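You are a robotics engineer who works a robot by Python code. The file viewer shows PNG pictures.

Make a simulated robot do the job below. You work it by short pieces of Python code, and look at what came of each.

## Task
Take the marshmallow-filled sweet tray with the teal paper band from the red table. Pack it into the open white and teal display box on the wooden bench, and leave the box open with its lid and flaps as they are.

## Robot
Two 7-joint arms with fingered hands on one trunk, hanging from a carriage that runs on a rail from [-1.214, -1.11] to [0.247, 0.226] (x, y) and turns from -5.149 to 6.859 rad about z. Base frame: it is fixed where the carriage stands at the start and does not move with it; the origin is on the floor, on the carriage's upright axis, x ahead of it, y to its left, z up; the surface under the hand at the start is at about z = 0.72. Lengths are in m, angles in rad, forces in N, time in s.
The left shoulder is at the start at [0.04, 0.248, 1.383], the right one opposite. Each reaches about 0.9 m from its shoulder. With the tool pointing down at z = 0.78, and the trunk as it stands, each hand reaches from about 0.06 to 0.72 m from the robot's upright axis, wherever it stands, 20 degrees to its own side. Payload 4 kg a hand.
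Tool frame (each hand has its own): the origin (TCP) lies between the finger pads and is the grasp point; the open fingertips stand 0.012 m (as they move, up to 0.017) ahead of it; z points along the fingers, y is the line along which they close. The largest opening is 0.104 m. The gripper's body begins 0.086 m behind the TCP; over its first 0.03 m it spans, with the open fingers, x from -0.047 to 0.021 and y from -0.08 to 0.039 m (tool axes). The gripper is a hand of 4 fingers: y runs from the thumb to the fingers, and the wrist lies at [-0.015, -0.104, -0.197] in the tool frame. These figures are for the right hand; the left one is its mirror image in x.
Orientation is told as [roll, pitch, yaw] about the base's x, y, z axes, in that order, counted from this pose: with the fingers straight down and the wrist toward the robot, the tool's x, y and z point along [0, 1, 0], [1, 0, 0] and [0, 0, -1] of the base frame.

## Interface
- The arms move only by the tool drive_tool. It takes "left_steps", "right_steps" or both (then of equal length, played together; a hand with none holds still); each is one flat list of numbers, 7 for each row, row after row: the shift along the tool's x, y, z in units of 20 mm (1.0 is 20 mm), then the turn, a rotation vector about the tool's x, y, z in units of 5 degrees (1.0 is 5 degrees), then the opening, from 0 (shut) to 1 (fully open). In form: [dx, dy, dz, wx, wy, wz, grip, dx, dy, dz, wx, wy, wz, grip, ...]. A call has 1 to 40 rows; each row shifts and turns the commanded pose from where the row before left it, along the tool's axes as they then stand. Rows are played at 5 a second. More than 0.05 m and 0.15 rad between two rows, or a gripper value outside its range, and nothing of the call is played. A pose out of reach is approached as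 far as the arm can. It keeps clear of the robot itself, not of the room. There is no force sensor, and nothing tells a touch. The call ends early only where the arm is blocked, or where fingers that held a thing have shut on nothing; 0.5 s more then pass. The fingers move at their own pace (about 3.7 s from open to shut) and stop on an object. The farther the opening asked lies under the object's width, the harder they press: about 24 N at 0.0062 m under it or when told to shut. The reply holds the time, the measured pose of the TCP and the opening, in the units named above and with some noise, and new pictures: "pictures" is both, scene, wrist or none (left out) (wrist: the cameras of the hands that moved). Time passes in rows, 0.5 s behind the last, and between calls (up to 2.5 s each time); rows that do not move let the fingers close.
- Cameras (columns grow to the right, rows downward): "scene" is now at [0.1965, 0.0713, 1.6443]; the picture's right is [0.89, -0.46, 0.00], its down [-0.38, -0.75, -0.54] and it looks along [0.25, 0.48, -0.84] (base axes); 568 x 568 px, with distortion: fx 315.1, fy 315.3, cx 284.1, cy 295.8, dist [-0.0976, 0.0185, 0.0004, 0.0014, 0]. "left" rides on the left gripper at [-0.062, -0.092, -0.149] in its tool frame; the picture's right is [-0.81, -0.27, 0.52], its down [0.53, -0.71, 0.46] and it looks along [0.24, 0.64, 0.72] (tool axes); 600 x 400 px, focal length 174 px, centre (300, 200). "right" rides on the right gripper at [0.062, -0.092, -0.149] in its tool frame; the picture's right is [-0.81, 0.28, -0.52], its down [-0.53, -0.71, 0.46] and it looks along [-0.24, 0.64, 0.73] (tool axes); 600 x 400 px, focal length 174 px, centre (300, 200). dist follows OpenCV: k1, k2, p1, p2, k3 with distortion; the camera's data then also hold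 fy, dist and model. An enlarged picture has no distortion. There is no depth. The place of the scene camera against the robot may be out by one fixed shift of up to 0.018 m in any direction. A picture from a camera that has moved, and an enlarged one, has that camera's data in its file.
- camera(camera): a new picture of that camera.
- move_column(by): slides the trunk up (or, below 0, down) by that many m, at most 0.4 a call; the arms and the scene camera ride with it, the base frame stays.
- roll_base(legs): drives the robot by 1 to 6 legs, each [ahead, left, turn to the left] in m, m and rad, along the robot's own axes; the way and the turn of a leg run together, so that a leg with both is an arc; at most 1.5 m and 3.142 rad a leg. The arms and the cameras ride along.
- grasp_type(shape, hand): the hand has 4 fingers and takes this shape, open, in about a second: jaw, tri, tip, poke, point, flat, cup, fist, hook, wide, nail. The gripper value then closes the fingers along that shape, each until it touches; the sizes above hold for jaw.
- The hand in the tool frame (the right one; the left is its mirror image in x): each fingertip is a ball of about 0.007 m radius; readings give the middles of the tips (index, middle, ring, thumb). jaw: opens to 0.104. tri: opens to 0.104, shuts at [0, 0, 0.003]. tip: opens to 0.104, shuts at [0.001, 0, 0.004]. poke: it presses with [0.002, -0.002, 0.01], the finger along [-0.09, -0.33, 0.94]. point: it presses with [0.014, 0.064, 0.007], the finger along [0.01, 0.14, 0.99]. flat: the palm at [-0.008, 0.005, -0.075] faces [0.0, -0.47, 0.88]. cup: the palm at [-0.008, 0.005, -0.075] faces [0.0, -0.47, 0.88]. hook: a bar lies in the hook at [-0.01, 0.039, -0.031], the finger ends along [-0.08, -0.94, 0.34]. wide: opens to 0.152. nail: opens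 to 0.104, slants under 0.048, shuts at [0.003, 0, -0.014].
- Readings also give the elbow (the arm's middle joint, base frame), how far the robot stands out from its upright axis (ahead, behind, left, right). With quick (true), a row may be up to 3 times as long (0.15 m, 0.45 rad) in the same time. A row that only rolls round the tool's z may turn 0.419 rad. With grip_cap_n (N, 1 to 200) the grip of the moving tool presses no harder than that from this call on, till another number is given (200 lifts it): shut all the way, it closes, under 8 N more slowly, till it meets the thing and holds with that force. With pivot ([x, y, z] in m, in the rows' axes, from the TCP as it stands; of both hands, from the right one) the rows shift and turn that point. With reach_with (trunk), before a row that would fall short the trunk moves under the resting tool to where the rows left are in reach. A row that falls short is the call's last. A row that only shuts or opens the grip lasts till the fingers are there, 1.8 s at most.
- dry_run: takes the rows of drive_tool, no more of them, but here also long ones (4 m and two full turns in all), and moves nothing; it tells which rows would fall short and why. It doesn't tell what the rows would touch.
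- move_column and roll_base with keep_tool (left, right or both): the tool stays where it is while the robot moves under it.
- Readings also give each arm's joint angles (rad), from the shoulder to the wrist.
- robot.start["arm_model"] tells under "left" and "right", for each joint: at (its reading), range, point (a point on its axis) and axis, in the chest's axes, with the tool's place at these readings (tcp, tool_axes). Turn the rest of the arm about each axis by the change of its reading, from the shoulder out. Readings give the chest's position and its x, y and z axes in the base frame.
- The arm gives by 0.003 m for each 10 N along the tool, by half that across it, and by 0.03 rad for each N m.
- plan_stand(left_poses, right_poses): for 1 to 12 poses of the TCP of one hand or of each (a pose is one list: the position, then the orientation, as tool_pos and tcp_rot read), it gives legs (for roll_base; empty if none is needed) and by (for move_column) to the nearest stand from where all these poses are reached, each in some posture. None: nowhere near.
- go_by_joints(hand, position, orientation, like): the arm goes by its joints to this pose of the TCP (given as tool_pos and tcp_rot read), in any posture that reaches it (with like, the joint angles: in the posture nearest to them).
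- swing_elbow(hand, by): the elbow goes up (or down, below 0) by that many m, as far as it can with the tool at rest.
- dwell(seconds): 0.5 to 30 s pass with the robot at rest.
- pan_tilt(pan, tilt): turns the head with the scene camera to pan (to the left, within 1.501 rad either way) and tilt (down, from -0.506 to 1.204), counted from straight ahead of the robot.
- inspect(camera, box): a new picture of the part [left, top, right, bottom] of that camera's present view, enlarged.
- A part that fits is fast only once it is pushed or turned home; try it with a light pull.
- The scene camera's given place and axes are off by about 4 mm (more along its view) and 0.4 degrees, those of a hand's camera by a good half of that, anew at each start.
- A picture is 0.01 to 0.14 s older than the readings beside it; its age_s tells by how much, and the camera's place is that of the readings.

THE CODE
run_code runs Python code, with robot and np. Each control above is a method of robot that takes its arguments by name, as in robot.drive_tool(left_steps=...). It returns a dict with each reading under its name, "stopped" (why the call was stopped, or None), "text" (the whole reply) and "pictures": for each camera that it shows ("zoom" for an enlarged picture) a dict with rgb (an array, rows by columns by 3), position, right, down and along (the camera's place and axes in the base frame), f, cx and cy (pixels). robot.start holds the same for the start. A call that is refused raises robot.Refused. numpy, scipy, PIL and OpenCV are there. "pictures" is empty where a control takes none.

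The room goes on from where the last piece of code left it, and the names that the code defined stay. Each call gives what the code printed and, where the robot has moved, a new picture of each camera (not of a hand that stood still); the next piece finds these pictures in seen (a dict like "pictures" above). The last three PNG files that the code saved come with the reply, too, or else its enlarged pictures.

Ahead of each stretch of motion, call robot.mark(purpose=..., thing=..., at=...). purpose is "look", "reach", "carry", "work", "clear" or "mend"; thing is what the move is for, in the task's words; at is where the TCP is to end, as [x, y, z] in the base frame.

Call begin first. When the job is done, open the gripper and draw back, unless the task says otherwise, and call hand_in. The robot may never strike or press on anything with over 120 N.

Request:
begin()

```text
The code runs in /workdir/runs/start0.
time_s: 0.0
left_tool_pos: [0.3617, 0.4492, 1.2464]
left_tcp_rot: [0.0, 0.0, -0.001]
left_grip_width: 0.1035
left_shape: jaw
left_fingertips: [[-0.0062, 0.0583, 0.0025], [0.0109, 0.0588, 0.004], [0.0278, 0.0598, 0.0], [-0.0006, -0.0597, 0.0025]]
left_joint angles: [-0.466, 0.974, 0.977, 2.367, 1.251, -1.611, 0.269]
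left_elbow: [-0.0178, 0.531, 1.2328]
right_tool_pos: [0.5259, 0.0583, 1.4063]
right_tcp_rot: [0.0, 0.0, -0.002]
right_grip_width: 0.1038
right_shape: jaw
right_fingertips: [[0.006, 0.0577, 0.0031], [-0.0112, 0.0592, 0.0043], [-0.0282, 0.059, 0.0005], [-0.0006, -0.059, 0.0017]]
right_joint angles: [1.854, 0.187, -1.288, 1.536, -1.941, 1.758, -1.88]
right_elbow: [0.3481, -0.2815, 1.4788]
trunk travel left (down, up): [-0.505, 0.258]
robot x, y, heading: [-0.0005, 0.0013, 0.002]
stands out: [0.603, 0.098, 0.604, 0.349]
chest position: [-0.0002, 0.0004, 1.3839]
chest axes: [[1.0, 0.0, 0.0], [0.0, 1.0, 0.0], [0.0, 0.0, 1.0]]
head pan, tilt: [1.098, 0.998]
at 0 s; pictures: scene, right, left
```

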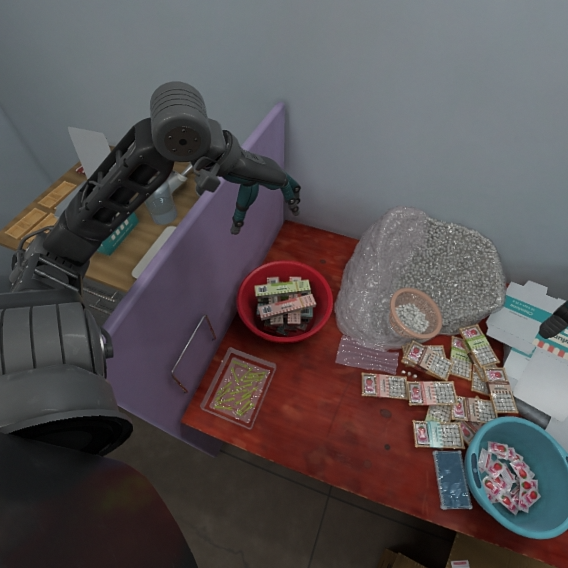

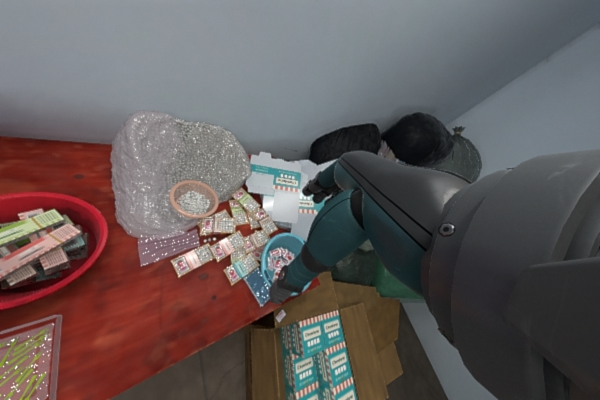

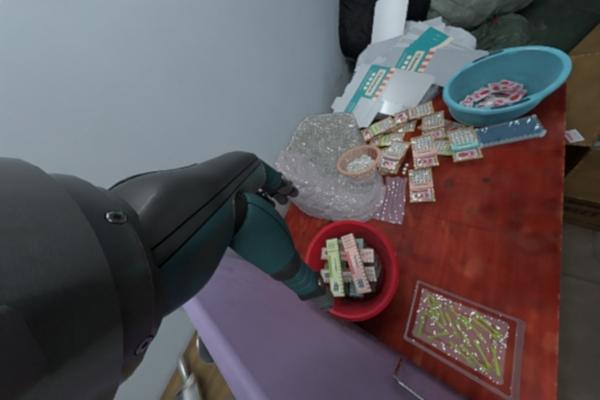

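```python
print(robot.start.keys())
print(robot.start['text'])
for k,v in robot.start['pictures'].items():
    print(k,{a:(b if a!='rgb' else b.shape) for a,b in v.items()})
print(robot.start['arm_model'])
from PIL import Image
r=robot.inspect(camera='scene',box=[340,310,530,500])
z=r['pictures']['zoom']; print({a:(b if a!='rgb' else b.shape) for a,b in z.items()})
Image.fromarray(z['rgb']).save('a.png')
r2=robot.inspect(camera='scene',box=[0,110,220,330])
Image.fromarray(r2['pictures']['zoom']['rgb']).save('b.png')
```

```text
dict_keys(['stopped', 'text', 'time_s', 'left_tool_pos', 'left_tcp_rot', 'left_grip_width', 'left_shape', 'left_fingertips', 'left_joint angles', 'left_elbow', 'right_tool_pos', 'right_tcp_rot', 'right_grip_width', 'right_shape', 'right_fingertips', 'right_joint angles', 'right_elbow', 'trunk travel left (down, up)', 'robot x, y, heading', 'stands out', 'chest position', 'chest axes', 'head pan, tilt', 'pictures', 'arm_model'])
time_s: 0.0
left_tool_pos: [0.3617, 0.4492, 1.2464]
left_tcp_rot: [0.0, 0.0, -0.001]
left_grip_width: 0.1035
left_shape: jaw
left_fingertips: [[-0.0062, 0.0583, 0.0025], [0.0109, 0.0588, 0.004], [0.0278, 0.0598, 0.0], [-0.0006, -0.0597, 0.0025]]
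left_joint angles: [-0.466, 0.974, 0.977, 2.367, 1.251, -1.611, 0.269]
left_elbow: [-0.0178, 0.531, 1.2328]
right_tool_pos: [0.5259, 0.0583, 1.4063]
right_tcp_rot: [0.0, 0.0, -0.002]
right_grip_width: 0.1038
right_shape: jaw
right_fingertips: [[0.006, 0.0577, 0.0031], [-0.0112, 0.0592, 0.0043], [-0.0282, 0.059, 0.0005], [-0.0006, -0.059, 0.0017]]
right_joint angles: [1.854, 0.187, -1.288, 1.536, -1.941, 1.758, -1.88]
right_elbow: [0.3481, -0.2815, 1.4788]
trunk travel left (down, up): [-0.505, 0.258]
robot x, y, heading: [-0.0005, 0.0013, 0.002]
stands out: [0.603, 0.098, 0.604, 0.349]
chest position: [-0.0002, 0.0004, 1.3839]
chest axes: [[1.0, 0.0, 0.0], [0.0, 1.0, 0.0], [0.0, 0.0, 1.0]]
head pan, tilt: [1.098, 0.998]
scene {'position': array([0.1965, 0.0713, 1.6443]), 'right': array([ 0.8903, -0.4553,  0.    ]), 'down': array([-0.3829, -0.7487, -0.5412]), 'along': array([ 0.2464,  0.4819, -0.8409]), 'f': 315.1, 'cx': 284.1, 'cy': 295.8, 'fy': 315.3, 'dist': array([-0.0976,  0.0185,  0.0004,  0.0014,  0.    ]), 'model': 'radial', 'age_s': 0.029, 'rgb': (568, 568, 3)}
right {'position': array([0.4346, 0.1185, 1.5553]), 'right': array([ 0.2767, -0.8101,  0.5169]), 'down': array([-0.7131, -0.5337, -0.4546]), 'along': array([ 0.6441, -0.2428, -0.7254]), 'f': 173.7, 'cx': 300.0, 'cy': 200.0, 'age_s': 0.02, 'rgb': (400, 600, 3)}
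left {'position': array([0.2684, 0.3894, 1.394 ]), 'right': array([-0.2765, -0.81  , -0.5172]), 'down': array([-0.7128,  0.5339, -0.455 ]), 'along': array([ 0.6446,  0.2427, -0.7249]), 'f': 173.7, 'cx': 300.0, 'cy': 200.0, 'age_s': 0.049, 'rgb': (400, 600, 3)}
{'left': {'at': [-0.466, 0.97459, 0.97738, 2.36702, 1.2507, -1.61024, 0.26861], 'range': [[-1.15192, 2.96706], [-0.40143, 2.56563], [-2.56563, 2.56563], [0.03491, 2.51327], [-2.86234, 2.86234], [-2.00713, 2.00713], [-3.00197, 3.00197]], 'point': [[0.04, 0.1765, 0.0], [0.04, 0.2483, 0.0], [0.0154, 0.3288, -0.0488], [-0.017, 0.5311, -0.1516], [0.0792, 0.5292, -0.0857], [0.2573, 0.4657, 0.0605], [0.2904, 0.4656, 0.0166]], 'axis': [[0.0, -1.0, 0.0], [0.8933, 0.0, -0.4494], [0.2523, -0.8275, 0.5016], [0.5327, -0.3139, -0.7859], [-0.7453, 0.2659, -0.6114], [-0.2129, -0.9639, -0.1597], [-0.6019, 0.0007, 0.7986]], 'slides': [False, False, False, False, False, False, False], 'tcp': [0.3618, 0.4505, -0.1368], 'tool_axes': [[0.001, 1.0, -0.0001], [1.0, -0.001, 0.0001], [0.0001, -0.0001, -1.0]]}, 'right': {'at': [1.85337, 0.18745, -1.28788, 1.53537, -1.94063, 1.75667, -1.87955], 'range': [[-1.15192, 2.96706], [-0.40143, 2.56563], [-2.56563, 2.56563], [0.03491, 2.51327], [-2.86234, 2.86234], [-2.00713, 2.00713], [-3.00197, 3.00197]], 'point': [[0.04, -0.1765, 0.0], [0.04, -0.2483, 0.0], [0.1318, -0.2664, 0.0267], [0.349, -0.2797, 0.0987], [0.3923, -0.1812, 0.1436], [0.4227, 0.0426, 0.2219], [0.4558, 0.0426, 0.1779]], 'axis': [[0.0, -1.0, 0.0], [0.2788, 0.0, -0.9603], [0.9435, -0.1864, 0.2739], [-0.3177, -0.2743, 0.9076], [0.1274, 0.9362, 0.3275], [-0.7613, 0.304, -0.5728], [0.6013, 0.0002, -0.799]], 'slides': [False, False, False, False, False, False, False], 'tcp': [0.527, 0.0576, 0.0246], 'tool_axes': [[-0.0001, 1.0, 0.0002],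 [1.0, 0.0001, -0.0007], [-0.0007, 0.0002, -1.0]]}}
{'position': array([0.1965, 0.0713, 1.6443]), 'right': array([ 0.8903, -0.4553,  0.    ]), 'down': array([-0.3829, -0.7487, -0.5412]), 'along': array([ 0.2464,  0.4819, -0.8409]), 'f': 838.6, 'cx': -149.1, 'cy': -33.0, 'age_s': 0.029, 'rgb': (568, 568, 3)}
at 0 s; pictures: a.png, b.png
```

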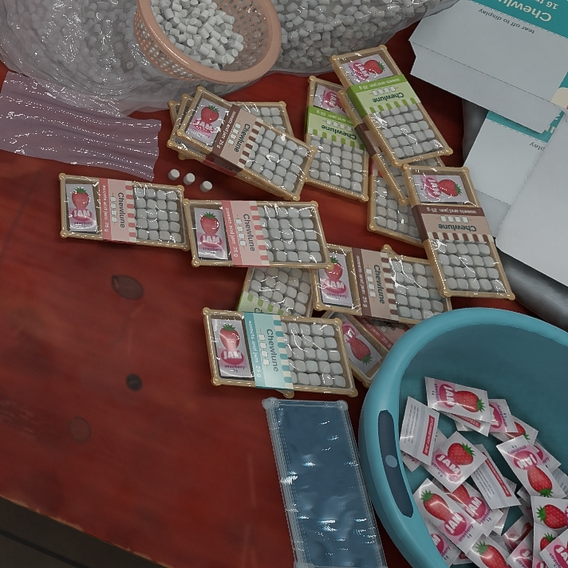

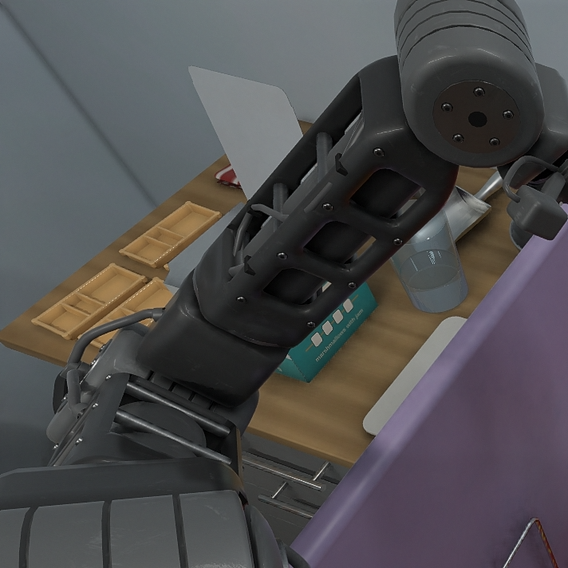

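```python
import cv2
from scipy.spatial.transform import Rotation as Rot
def ray(c,u,v):
    if 'dist' in c and c['dist'] is not None:
        K=np.array([[c['f'],0,c['cx']],[0,c.get('fy',c['f']),c['cy']],[0,0,1]])
        x,y=cv2.undistortPoints(np.array([[[u,v]]],float),K,np.array(c['dist'])).ravel()
    else:
        x=(u-c['cx'])/c['f'];y=(v-c['cy'])/c['f']
    d=np.array(c['along'])+x*np.array(c['right'])+y*np.array(c['down'])
    return np.array(c['position']),d/np.linalg.norm(d)
def onz(c,u,v,z):
    o,d=ray(c,u,v); return o+d*(z-o[2])/d[2]
def proj(c,p):
    q=np.array(p)-c['position']; x=q@c['right']/(q@c['along']);y=q@c['down']/(q@c['along'])
    if 'dist' in c:
        k1,k2,p1,p2,k3=c['dist'];r2=x*x+y*y;s=1+k1*r2+k2*r2*r2
        x,y=x*s+2*p1*x*y+p2*(r2+2*x*x),y*s+p1*(r2+2*y*y)+2*p2*x*y
    return np.array([c['cx']+c['f']*x,c['cy']+c.get('fy',c['f'])*y])
def tri(obs):
    A=np.zeros((3,3));b=np.zeros(3);rs=[]
    for c,u,v in obs:
        o,d=ray(c,u,v);M=np.eye(3)-np.outer(d,d);A+=M;b+=M@o;rs.append((o,M))
    p=np.linalg.solve(A,b)
    return p,[round(float(np.linalg.norm(M@(p-o))),4) for o,M in rs]
def zoom(cam,box,name=None,scale=1):
    z=robot.inspect(camera=cam,box=[int(b) for b in box])['pictures']['zoom']
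    if name:
        im=Image.fromarray(z['rgb'])
        if scale!=1: im=im.resize((int(im.width*scale),int(im.height*scale)),Image.LANCZOS)
        im.save(name)
    return z
np.set_printoptions(precision=4,suppress=True)
S0=robot.start['pictures']['scene']
zs=zoom('scene',[400,395,480,475],'a.png')
zl=zoom('left',[425,115,500,165],'b.png')
zr=zoom('right',[205,243,280,293],'c.png')
print(zl['rgb'].shape,zr['rgb'].shape)
```

```text
(400, 600, 3) (400, 600, 3)
at 0 s; pictures: a.png, b.png, c.png
```

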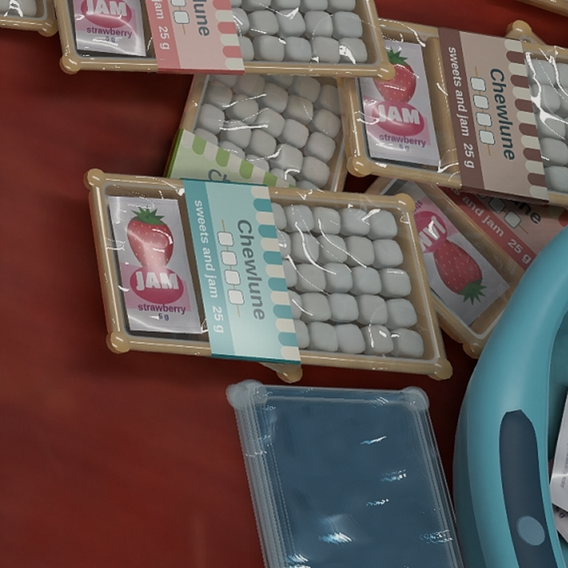

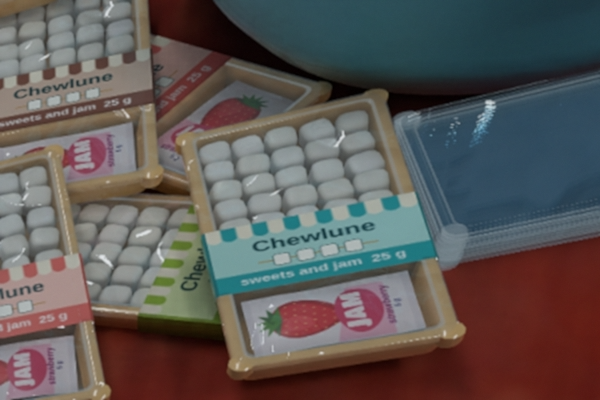

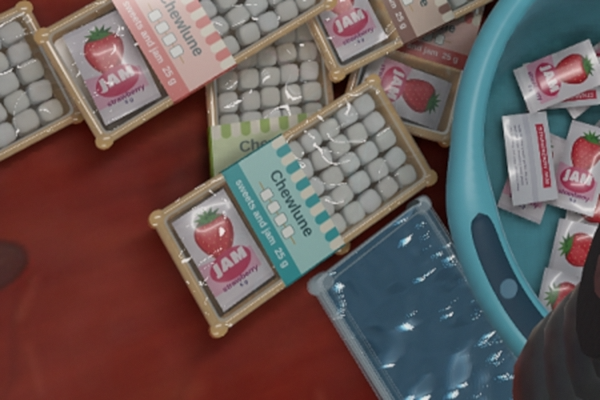

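```python
obs={'A':[(95,178),(238,367),(157,218)],'B':[(118,343),(455,331),(217,331)],'C':[(442,371),(379,96),(430,179)],'D':[(405,203),(184,141),(372,84)],
'blue1':[(243,393),(452,237),(320,285)],'blue2':[(417,398),(405,122),(422,204)],
'pinkC':[(385,70),(54,152),None],'brownB':[(358,166),(153,172),(337,75)],'red':[(472,349),(324,88),(445,142)],'greencorner':[(291,374),None,(345,247)]}
P={}
for k,o in obs.items():
    ob=[(c,*uv) for c,uv in zip((zs,zl,zr),o) if uv]
    P[k],res=tri(ob); print(k,P[k],res, tri(ob[1:])[0] if len(ob)==3 else '')
for a,b in ('AB','BC','CD','DA'): print(a,b,np.linalg.norm(P[a]-P[b]),P[b]-P[a])
for n,uv in dict(tabNL=(181,421),tabFL=(286,221),tabNR=(568,566),tabFR=(359,240)).items(): print(n,onz(S0,*uv,0.72))
L0=robot.start['pictures']['left'];R0=robot.start['pictures']['right']
zoom('scene',[80,80,330,330],'a.png',1.5);zoom('scene',[60,270,310,520],'b.png',1.5);zoom('left',[150,200,450,400],'c.png',1.5)
```

```text
A [0.5889 0.0489 0.7715] [0.0113, 0.0033, 0.0094] [0.5966 0.042  0.7632]
B [ 0.5546 -0.0035  0.7755] [0.0111, 0.0035, 0.0094] [ 0.5615 -0.0105  0.7683]
C [ 0.6617 -0.0689  0.7779] [0.0113, 0.0032, 0.0096] [ 0.6703 -0.0768  0.7706]
D [ 0.6943 -0.0161  0.7768] [0.0109, 0.0026, 0.0088] [ 0.7035 -0.0235  0.7687]
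blue1 [ 0.5941 -0.0415  0.7639] [0.013, 0.0037, 0.0102] [ 0.6025 -0.0492  0.757 ]
blue2 [ 0.6522 -0.0736  0.7651] [0.0112, 0.0031, 0.0095] [ 0.6607 -0.0817  0.7573]
pinkC [0.6979 0.0363 0.8131] [0.0038, 0.0038] 
brownB [0.6882 0.0034 0.7778] [0.012, 0.0031, 0.0097] [ 0.6979 -0.004   0.7699]
red [ 0.6863 -0.0706  0.766 ] [0.0126, 0.0033, 0.0101] [ 0.696  -0.0786  0.7588]
greencorner [ 0.6352 -0.0532  0.7057] [0.0091, 0.0091] 
A B 0.06266676235527942 [-0.0343 -0.0523  0.0039]
B C 0.12548453151142644 [ 0.107  -0.0654  0.0025]
C D 0.06208731992102401 [ 0.0326  0.0528 -0.0011]
D A 0.12389049457794203 [-0.1054  0.0649 -0.0053]
tabNL [0.0143 0.3585 0.72  ]
tabFL [0.642  0.9256 0.72  ]
tabNR [ 0.7249 -0.4073  0.72  ]
tabFR [0.8521 0.7002 0.72  ]
at 0 s; pictures: a.png, b.png, c.png
```

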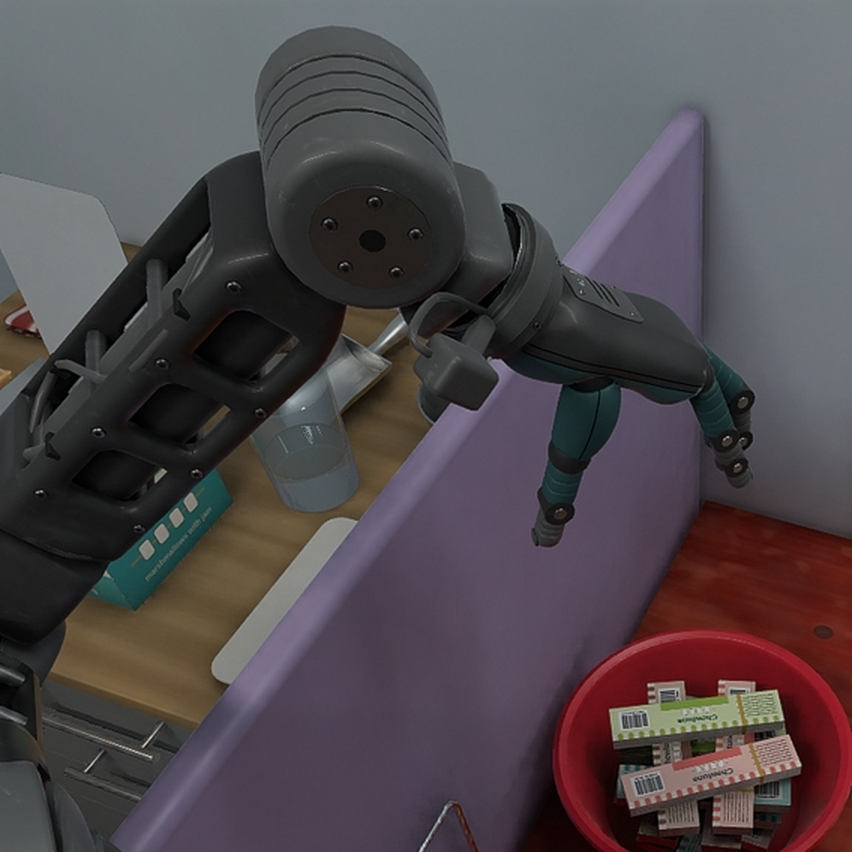

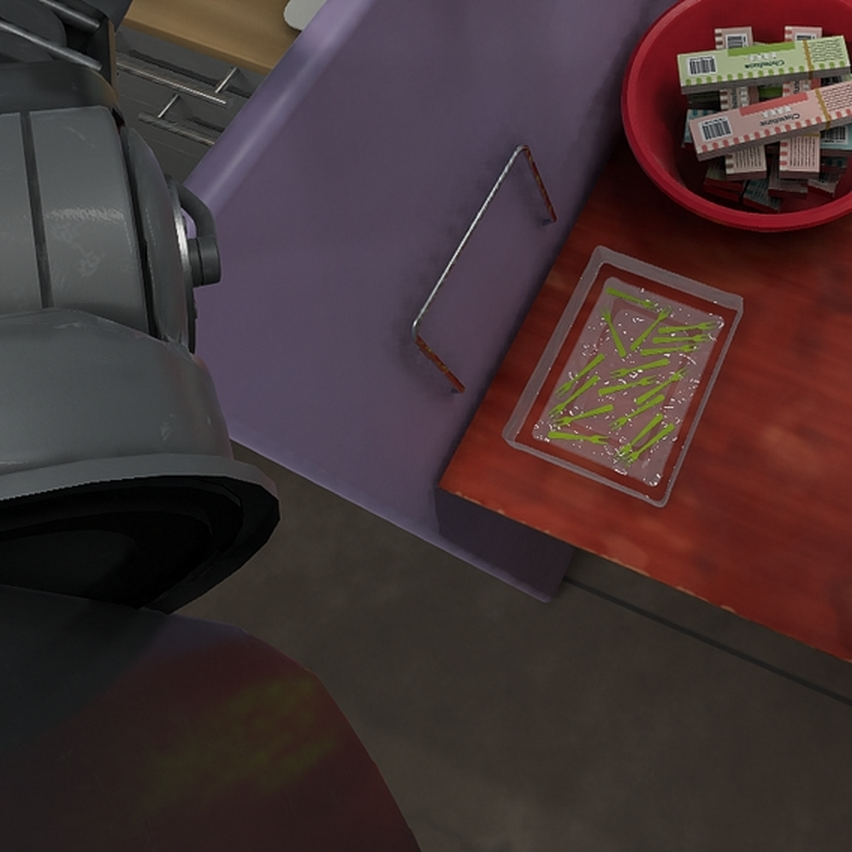

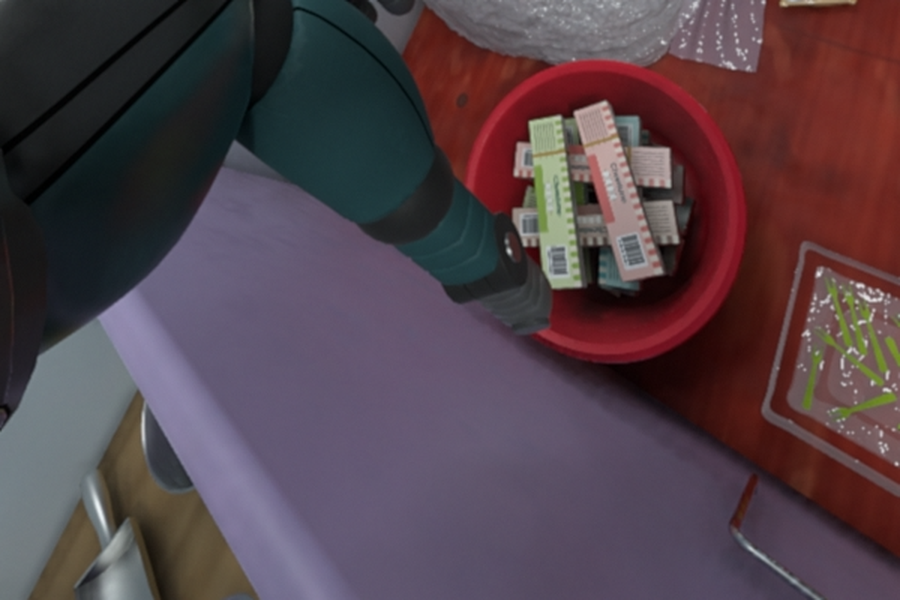

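```python
zs2=zoom('scene',[180,250,360,430],'a.png',1.5)
zl2=zoom('left',[290,220,560,400],'b.png',1.5)
zr2=zoom('right',[0,190,315,400],'c.png',1.5)
for z in (0.72,0.8,0.9): print(z,onz(S0,107,255,z),onz(S0,137,222,z))
```

```text
0.72 [-0.0692  1.0909  0.72  ] [0.0802 1.2177 0.72  ]
0.8 [-0.0462  1.0027  0.8   ] [0.0903 1.1185 0.8   ]
0.9 [-0.0174  0.8924  0.9   ] [0.1029 0.9945 0.9   ]
at 0 s; pictures: a.png, b.png, c.png
```

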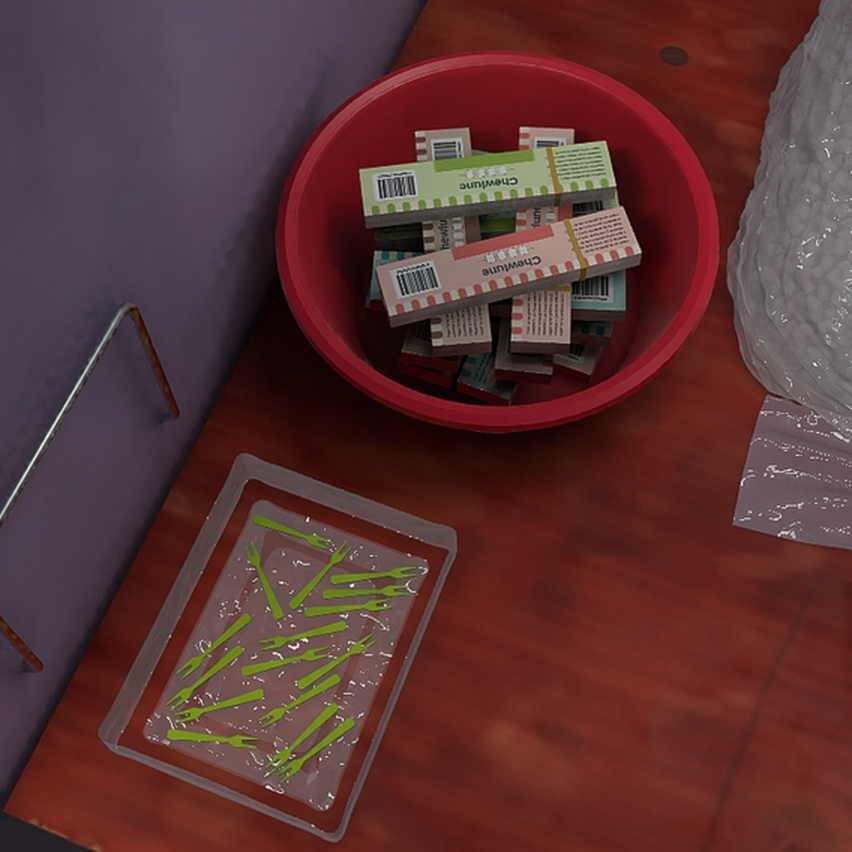

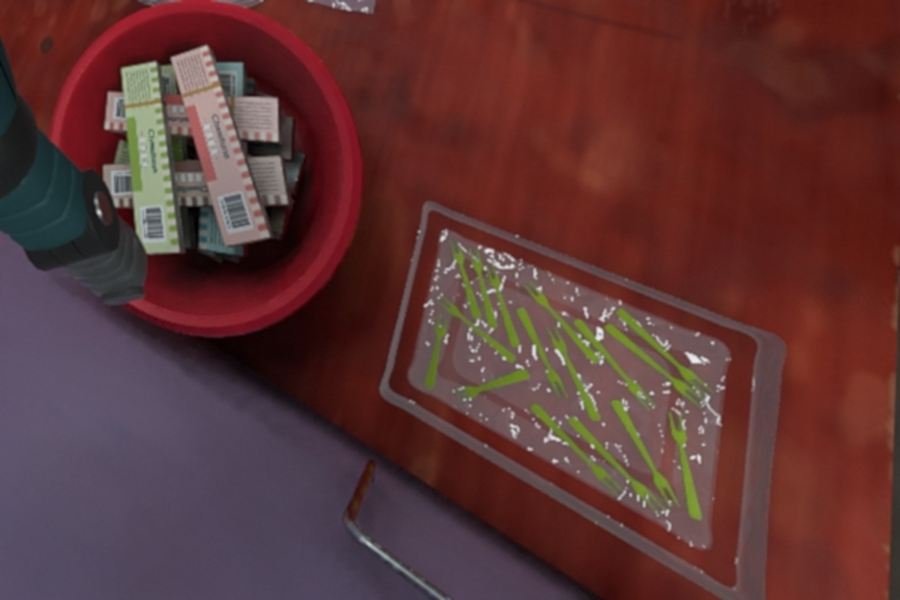

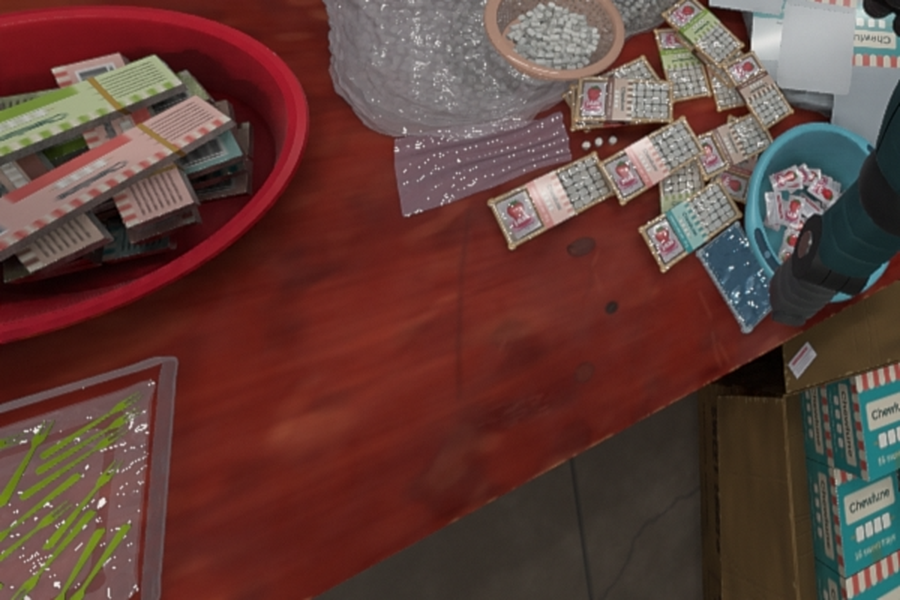

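```python
zs3=zoom('scene',[325,350,445,470],'a.png',1.5)
zl3=zoom('left',[385,150,505,230],'b.png',1.5)
zr3=zoom('right',[125,235,275,335],'c.png',1.5)
```

```text
at 0 s; pictures: a.png, b.png, c.png
```

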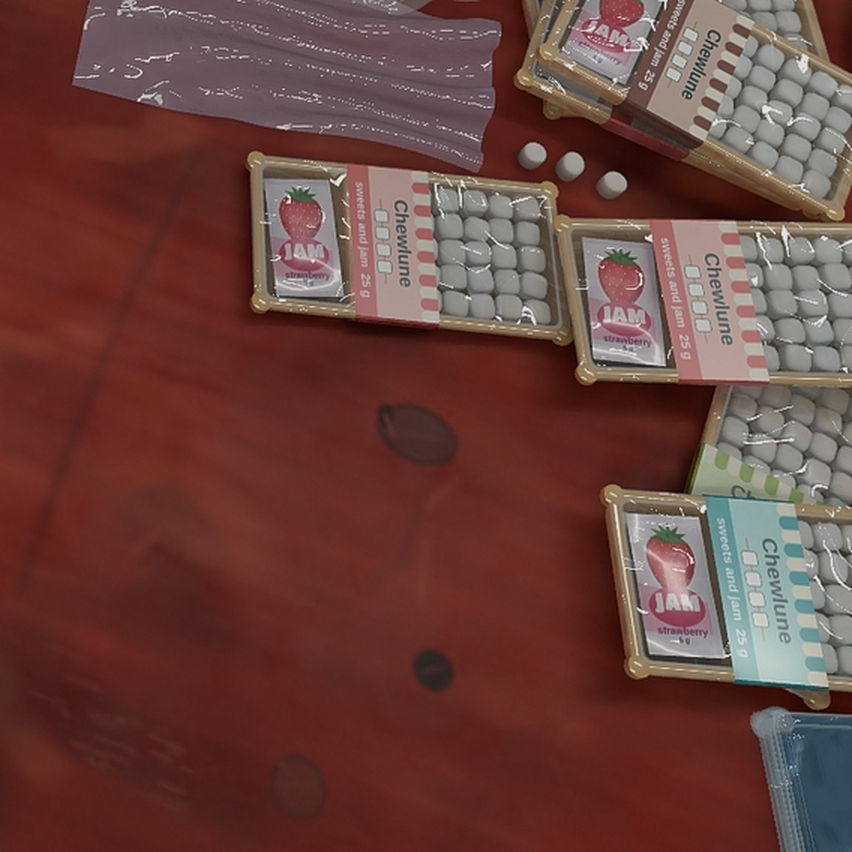

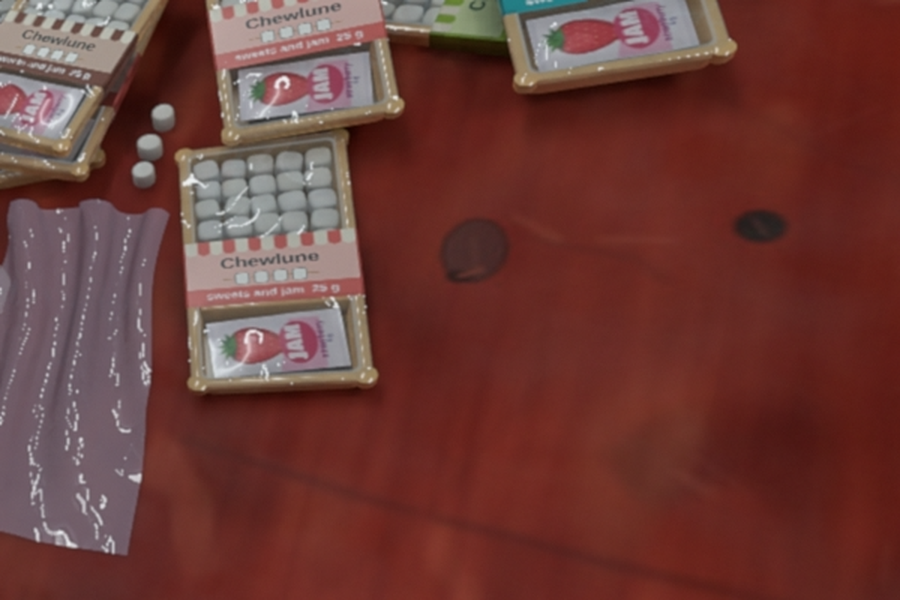

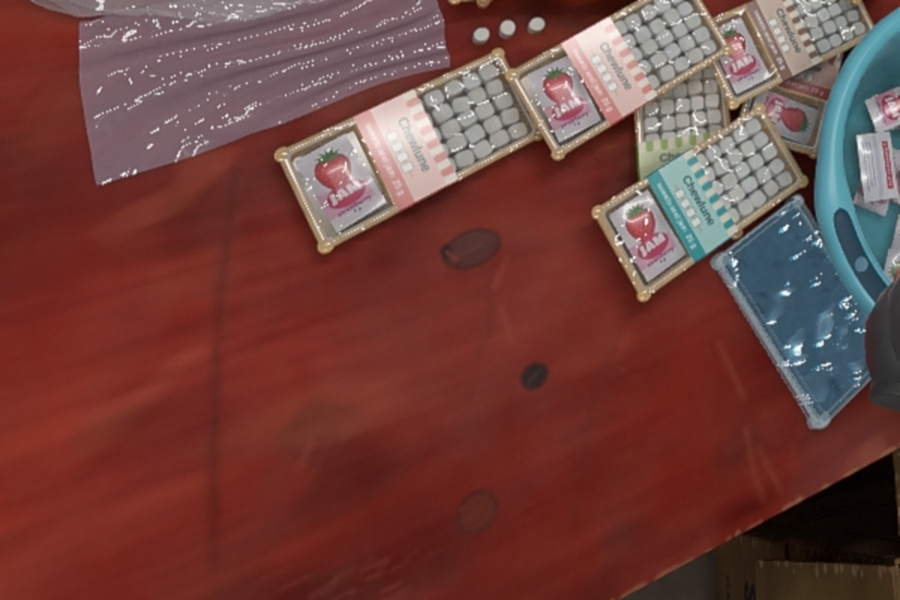

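```python
from scipy.optimize import least_squares
def sc(uv,s=1.5): return None if uv is None else ((uv[0]+.5)/s-.5,(uv[1]+.5)/s-.5)
OB={}
def add(name,cams,uvs,s=1,ids=('S','L','R')):
    for i,c,uv in zip(ids,cams,uvs):
        if uv is not None: OB.setdefault(name,[]).append((i,c,sc(uv,s)))
for k in ['A','B','C','D','blue1','blue2','brownB','red']: add(k,(zs,zl,zr),obs[k])
c3=(zs3,zl3,zr3)
add('knot1',c3,[(417,434),(475,250),(471,248)],1.5)
add('knot2',c3,[(433,670),(760,226),(534,376)],1.5)
add('knot3',c3,[(298,786),None,(477,511)],1.5)
add('p1A',c3,[(256,161),(197,384),(282,155)],1.5)
add('p1B',c3,[(260,303),(369,376),(324,247)],1.5)
add('p1D',c3,[(549,190),(183,157),(499,55)],1.5)
add('p2B',c3,[(586,375),(395,106),(558,153)],1.5)
add('sheet',c3,[(73,85),(128,555),(97,186)],1.5)
add('m1',c3,[(532,155),(143,175),(481,36)],1.5)
add('m3',c3,[(612,185),(163,118),(536,26)],1.5)
c2=(zs2,zl2,zr2)
add('gtr',c2,[(607,141),(121,67),(155,56)],1.5)
add('gbr',c2,[(617,187),(157,61),(182,82)],1.5)
add('ptr',c2,[(623,206),(171,57),(196,96)],1.5)
add('pbr',c2,[(642,252),(207,45),(231,120)],1.5)
add('pbl',c2,[(389,316),(270,237),None],1.5)
add('forkend',c2,[(255,520),(430,387),None],1.5)
add('forkend2',c2,[(168,735),(696,518),None],1.5)
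add('knot4',c2,[(674,56),(46,45),None],1.5)
add('handle',c2,[(130,307),(348,520),None],1.5)
def adj(c,t,w):
    # t, w in the camera's own axes
    M=np.array([c['right'],c['down'],c['along']]).T
    M2=M@Rot.from_rotvec(w).as_matrix()
    d=dict(c);d['position']=np.array(c['position'])+M@t;d['right'],d['down'],d['along']=M2.T
    return d
def bundle(OB,extra=None):
    names=list(OB);ids=['S','L','R']
    x0=np.concatenate([np.zeros(18)]+[tri([(c,*uv) for i,c,uv in OB[n]])[0] for n in names])
    def f(x):
        r=[];E={i:x[6*k:6*k+6] for k,i in enumerate(ids)}
        r+=list(E['S'][:3]/0.011)+list(E['S'][3:]/0.006)
        for i in 'LR': r+=list(E[i][:3]/0.002)+list(E[i][3:]/0.0035)
        PP={n:x[18+3*k:21+3*k] for k,n in enumerate(names)}
        for n in names:
            for i,c,uv in OB[n]:
                r+=list((proj(adj(c,E[i][:3],E[i][3:]),PP[n])-uv)/c['f']/c.get('sig',0.0008))
        r+=[(PP['knot1'][2]-PP[k][2])/0.0005 for k in ('knot2','knot3','knot4')]
        if extra: r+=extra(PP)
        return np.array(r)
    s=least_squares(f,x0);x=s.x
    return {i:x[6*k:6*k+6] for k,i in enumerate(ids)},{n:x[18+3*k:21+3*k] for k,n in enumerate(names)},s
E,P,s=bundle(OB)
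print(E,s.cost,len(s.fun)-len(s.x))
cov=np.linalg.inv(s.jac.T@s.jac);print(np.sqrt(np.diag(cov))[:24])
for k in P: print(k,P[k])
for a,b in ('AB','BC','CD','DA'): print(a,b,np.linalg.norm(P[a]-P[b]),P[b]-P[a])
```

```text
{'S': array([ 0.0055,  0.0048, -0.0063,  0.0003,  0.0063, -0.0076]), 'L': array([-0.0001, -0.0007,  0.0027, -0.0012, -0.0009,  0.0016]), 'R': array([ 0.0002,  0.001 , -0.0026, -0.0029, -0.0025, -0.0017])} 47.215256165963254 72
[0.0029 0.0033 0.0033 0.0032 0.0031 0.0025 0.0017 0.0019 0.0016 0.0028
 0.0027 0.0025 0.0019 0.0017 0.0016 0.0026 0.0027 0.0023 0.0035 0.0031
 0.0082 0.0033 0.0035 0.0081]
A [0.5938 0.044  0.7642]
B [ 0.5592 -0.0091  0.7681]
C [ 0.6684 -0.0758  0.769 ]
D [ 0.7018 -0.022   0.7673]
blue1 [ 0.5999 -0.0476  0.7557]
blue2 [ 0.6587 -0.0806  0.756 ]
brownB [ 0.6952 -0.0022  0.7692]
red [ 0.6937 -0.0774  0.7567]
knot1 [0.5483 0.0998 0.7374]
knot2 [0.4993 0.0247 0.7373]
knot3 [0.4283 0.0155 0.7374]
p1A [0.5507 0.2256 0.749 ]
p1B [0.5157 0.1731 0.751 ]
p1D [0.6587 0.1557 0.7493]
p2B [0.6137 0.0859 0.7678]
sheet [0.5007 0.2953 0.7365]
m1 [0.6659 0.1728 0.7426]
m3 [0.6887 0.146  0.7433]
gtr [0.531  0.5351 0.8513]
gbr [0.5193 0.5004 0.8514]
ptr [0.5149 0.4846 0.8505]
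pbr [0.5084 0.4484 0.8497]
pbl [0.3435 0.4794 0.8493]
forkend [0.223  0.4397 0.7352]
forkend2 [0.1247 0.3371 0.7324]
knot4 [0.6688 0.6519 0.7374]
handle [0.2019 0.494  0.9516]
A B 0.06346442481553055 [-0.0346 -0.0531  0.0039]
B C 0.1279665629018897 [ 0.1092 -0.0667  0.0009]
C D 0.06334876579911204 [ 0.0334  0.0538 -0.0017]
D A 0.12664940866673027 [-0.108   0.066  -0.0031]
at 0 s; pictures: none, as the robot has not moved
```

```python
zs4=zoom('scene',[130,145,220,235],'a.png',1.5)
zl4=zoom('left',[140,325,252,400],'b.png',1.5)
zs5=zoom('scene',[30,115,180,265],'c.png',1.5)
```

```text
at 0 s; pictures: a.png, b.png, c.png
```

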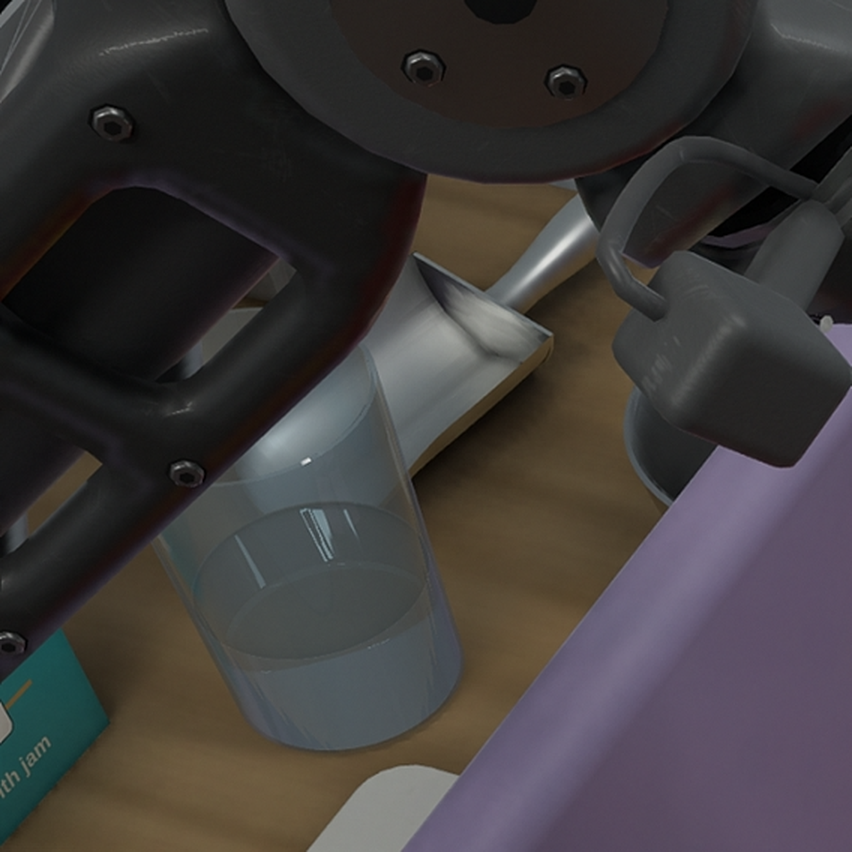

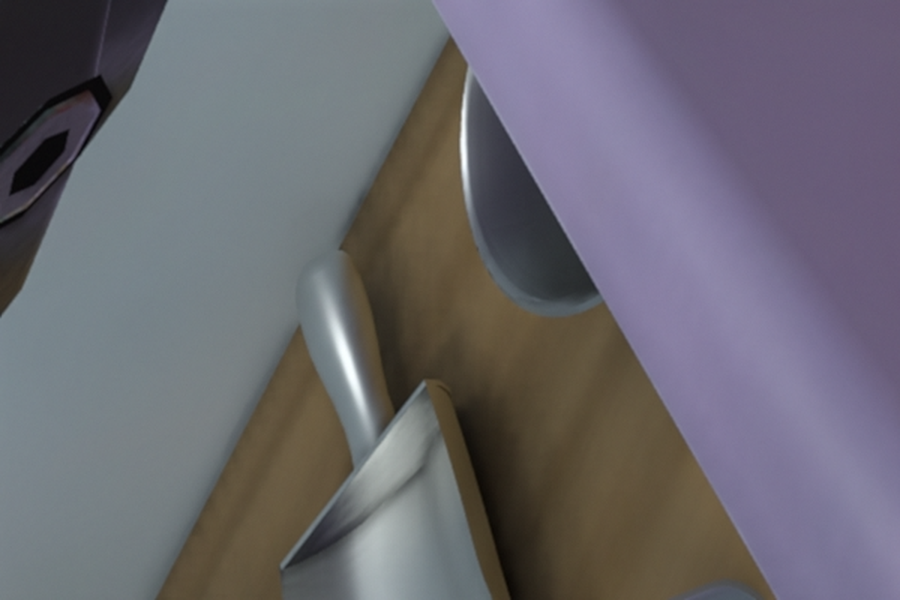

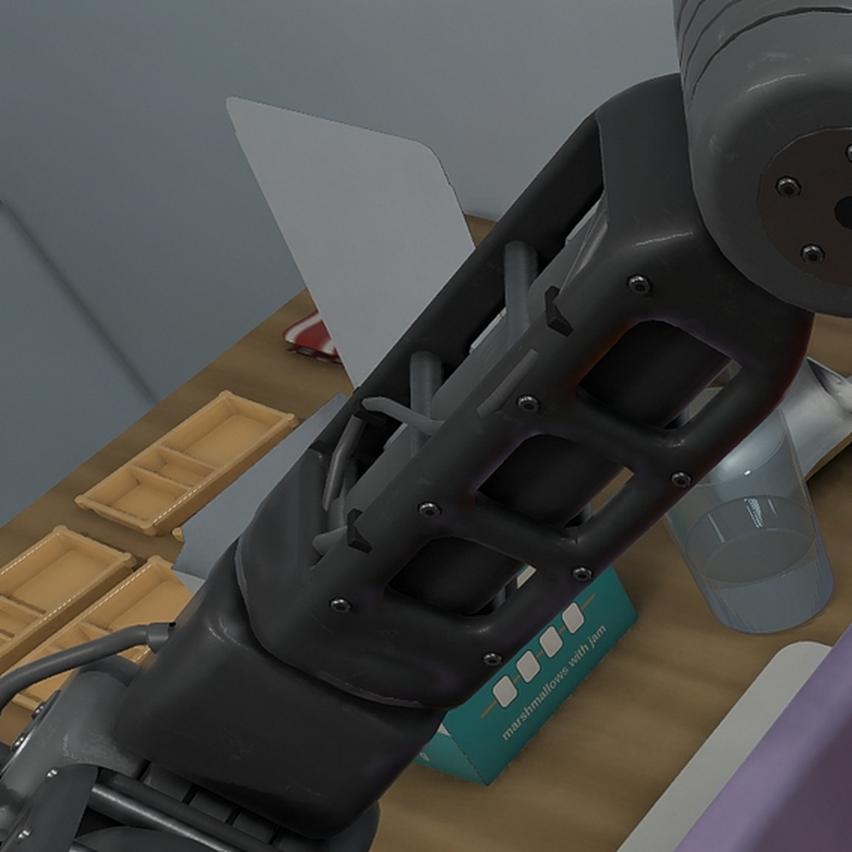

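```python
def A_(c,i): return adj(c,E[i][:3],E[i][3:])
U=np.array([0.247+1.214,0.226+1.11,0]);U/=np.linalg.norm(U);V=np.array([-U[1],U[0],0])
def uvz(p): return np.array([p@U,p@V,p[2]])
print(U,np.arctan2(U[1],U[0]))
for a,b in [((551,334),(428,380)),((416,254),(281,567))]:
    p,res=tri([(A_(zs4,'S'),*sc(a)),(A_(zl4,'L'),*sc(b))]);print(p,res,uvz(p))
c=A_(zs5,'S')
for z in (0.72,0.76,0.8,0.85,0.9):
    q=[onz(c,*sc(uv),z) for uv in [(80,499),(226,395),(293,419),(150,527)]]
    b=[onz(c,*sc(uv),z-0.013) for uv in [(487,785),(637,616),(415,764)]]
    print(z,[round(np.linalg.norm(q[i]-q[(i+1)%4]),4) for i in range(4)],b,np.linalg.norm(b[0]-b[1]))
S=A_(S0,'S')
for n,uv in dict(tabNL=(181,421),tabFL=(286,221),tabNR=(568,566),tabFR=(359,240)).items(): print(n,uvz(onz(S,*uv,0.735)))
# divider top far edge: planes through two cameras
def plane(c,a,b):
    o,d1=ray(c,*a);o,d2=ray(c,*b);n=np.cross(d1,d2);n/=np.linalg.norm(n);return n,n@o
n1,d1=plane(A_(zs4,'S'),sc((402,850)),sc((716,447)));n2,d2=plane(A_(zl4,'L'),sc((434,0)),sc((775,598)))
dd=np.cross(n1,n2);print(dd/np.linalg.norm(dd))
for u in (0.2,0.5,0.8,1.0): print(uvz(np.linalg.solve(np.array([n1,n2,U]),[d1,d2,u])))
for z in (1.05,1.1,1.15): print(z,uvz(onz(S,281,103,z)),uvz(onz(S,106,330,z)))
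```

```text
[0.738  0.6748 0.    ] 0.7407371407574785
[0.3342 1.1419 0.8882] [0.0018, 0.0018] [1.0172 0.6171 0.8882]
[0.2928 1.1637 0.9268] [0.0013, 0.0013] [1.0013 0.6612 0.9268]
0.72 [np.float64(0.1642), np.float64(0.0837), np.float64(0.165), np.float64(0.0857)] [array([-0.0562,  1.0785,  0.707 ]), array([0.0918, 1.2157, 0.707 ]), array([-0.1035,  1.1264,  0.707 ])] 0.20180205573136312
0.76 [np.float64(0.1572), np.float64(0.0801), np.float64(0.1579), np.float64(0.082)] [array([-0.0454,  1.0353,  0.747 ]), array([0.0963, 1.1667, 0.747 ]), array([-0.0907,  1.0812,  0.747 ])] 0.19321463910028272
0.8 [np.float64(0.1501), np.float64(0.0765), np.float64(0.1507), np.float64(0.0783)] [array([-0.0346,  0.992 ,  0.787 ]), array([0.1008, 1.1176, 0.787 ]), array([-0.0779,  1.0359,  0.787 ])] 0.18462722246920196
0.85 [np.float64(0.1412), np.float64(0.0719), np.float64(0.1418), np.float64(0.0736)] [array([-0.0211,  0.938 ,  0.837 ]), array([0.1065, 1.0562, 0.837 ]), array([-0.0618,  0.9793,  0.837 ])] 0.17389295168035115
0.9 [np.float64(0.1324), np.float64(0.0674), np.float64(0.1329), np.float64(0.069)] [array([-0.0075,  0.8839,  0.887 ]), array([0.1121, 0.9948, 0.887 ]), array([-0.0458,  0.9226,  0.887 ])] 0.16315868089150054
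tabNL [0.2487 0.234  0.735 ]
tabFL [1.0839 0.2325 0.735 ]
tabNR [ 0.26   -0.8008  0.735 ]
tabFR [ 1.0904 -0.0715  0.735 ]
[-0.6607 -0.7409  0.1206]
[0.2    0.2112 1.2689]
[0.5    0.2419 1.2323]
[0.8    0.2725 1.1956]
[1.     0.2929 1.1712]
1.05 [1.3944 0.3747 1.05  ] [0.3296 0.3716 1.05  ]
1.1 [1.2933 0.336  1.1   ] [0.3177 0.3331 1.1   ]
1.15 [1.1923 0.2972 1.15  ] [0.3059 0.2946 1.15  ]
at 0 s; pictures: none, as the robot has not moved
```

```python
p,res=tri([(A_(zs2,'S'),*sc((175,416))),(A_(zl2,'L'),*sc((371,463)))]);print('handle foot',uvz(p),res, uvz(P['handle']))
def onv(c,u,v,v0):
    o,d=ray(c,u,v); return o+d*(v0-o@V)/(d@V)
for v0 in (0.235,0.25,0.27,0.29):
    print(v0,[uvz(onv(S,*uv,v0)) for uv in [(286,108),(285,222),(280,103),(106,330),(216,455),(126,410)]])
    print('   L',[uvz(onv(A_(zl4,'L'),*sc(uv),v0)) for uv in [(434,0),(775,598),(600,0),(898,460)]])
    print('   S',[uvz(onv(A_(zs4,'S'),*sc(uv),v0)) for uv in [(402,850),(716,447),(490,850),(780,480)]])
def W(u,v,z): return U*u+V*v+np.array([0,0,z])
def Rz(a): return Rot.from_euler('z',a).as_matrix()
im=cv2.resize(S0['rgb'],None,fx=1.5,fy=1.5).copy()
for (s_,h),col in zip([(0.2,0.5),(0.33,0.4),(0.33,0.55),(0.25,0.6)],[(255,0,0),(0,255,0),(0,0,255),(255,255,0)]):
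    pts=[proj(S,Rz(-h)@(W(u,v,0.95)-U*s_))*1.5 for u,v in [(0.59,0.66),(0.76,0.66),(0.76,0.79),(0.59,0.79)]]
    cv2.polylines(im,[np.int32(pts)],True,col,2)
Image.fromarray(im).save('a.png')
print(robot.plan_stand(right_poses=[[0.62,-0.01,0.765,0,0,1.02],[0.62,-0.01,0.9,0,0,1.02]])['text'])
print(robot.plan_stand(right_poses=[[0.01,0.99,0.9,0,0,2.31],[0.01,0.99,1.1,0,0,2.31]])['text'])
```

```text
handle foot [0.4834 0.2298 0.8085] [0.0003, 0.0003] [0.4823 0.2283 0.9516]
0.235 [array([1.0708, 0.235 , 1.1982]), array([1.079, 0.235, 0.733]), array([1.0223, 0.235 , 1.2336]), array([0.2875, 0.235 , 1.2275]), array([0.2188, 0.235 , 0.1075]), array([0.2052, 0.235 , 1.0411])]
   L [array([0.6661, 0.235 , 1.2398]), array([0.567 , 0.235 , 1.2401]), array([0.6631, 0.235 , 1.2129]), array([0.5752, 0.235 , 1.2159])]
   S [array([0.4808, 0.235 , 1.2408]), array([0.6109, 0.235 , 1.2417]), array([0.503 , 0.235 , 1.2192]), array([0.6316, 0.235 , 1.2172])]
0.25 [array([1.1118, 0.25  , 1.1774]), array([1.1204, 0.25  , 0.6905]), array([1.0611, 0.25  , 1.2144]), array([0.2921, 0.25  , 1.208 ]), array([0.2202, 0.25  , 0.036 ]), array([0.206, 0.25 , 1.013])]
   L [array([0.6895, 0.25  , 1.2222]), array([0.579 , 0.25  , 1.2226]), array([0.6862, 0.25  , 1.1922]), array([0.5881, 0.25  , 1.1955])]
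   S [array([0.4944, 0.25  , 1.222 ]), array([0.6306, 0.25  , 1.2229]), array([0.5176, 0.25  , 1.1994]), array([0.6522, 0.25  , 1.1972])]
0.27 [array([1.1665, 0.27  , 1.1496]), array([1.1756, 0.27  , 0.6339]), array([1.1128, 0.27  , 1.1888]), array([0.2983, 0.27  , 1.182 ]), array([ 0.2221,  0.27  , -0.0594]), array([0.2071, 0.27  , 0.9754])]
   L [array([0.7208, 0.27  , 1.1988]), array([0.5951, 0.27  , 1.1991]), array([0.7171, 0.27  , 1.1646]), array([0.6054, 0.27  , 1.1684])]
   S [array([0.5125, 0.27  , 1.1968]), array([0.6568, 0.27  , 1.1978]), array([0.5371, 0.27  , 1.1729]), array([0.6797, 0.27  , 1.1705])]
0.29 [array([1.2212, 0.29  , 1.1218]), array([1.2308, 0.29  , 0.5772]), array([1.1645, 0.29  , 1.1632]), array([0.3044, 0.29  , 1.156 ]), array([ 0.224 ,  0.29  , -0.1548]), array([0.2081, 0.29  , 0.9379])]
   L [array([0.7521, 0.29  , 1.1753]), array([0.6111, 0.29  , 1.1757]), array([0.7479, 0.29  , 1.137 ]), array([0.6227, 0.29  , 1.1412])]
   S [array([0.5307, 0.29  , 1.1716]), array([0.683 , 0.29  , 1.1727]), array([0.5566, 0.29  , 1.1463]), array([0.7071, 0.29  , 1.1439])]
legs: [[0.0501, 0.0458, 0.0]]
by: -0.2
legs: None
by: None
at 0 s; pictures: scene, a.png
```

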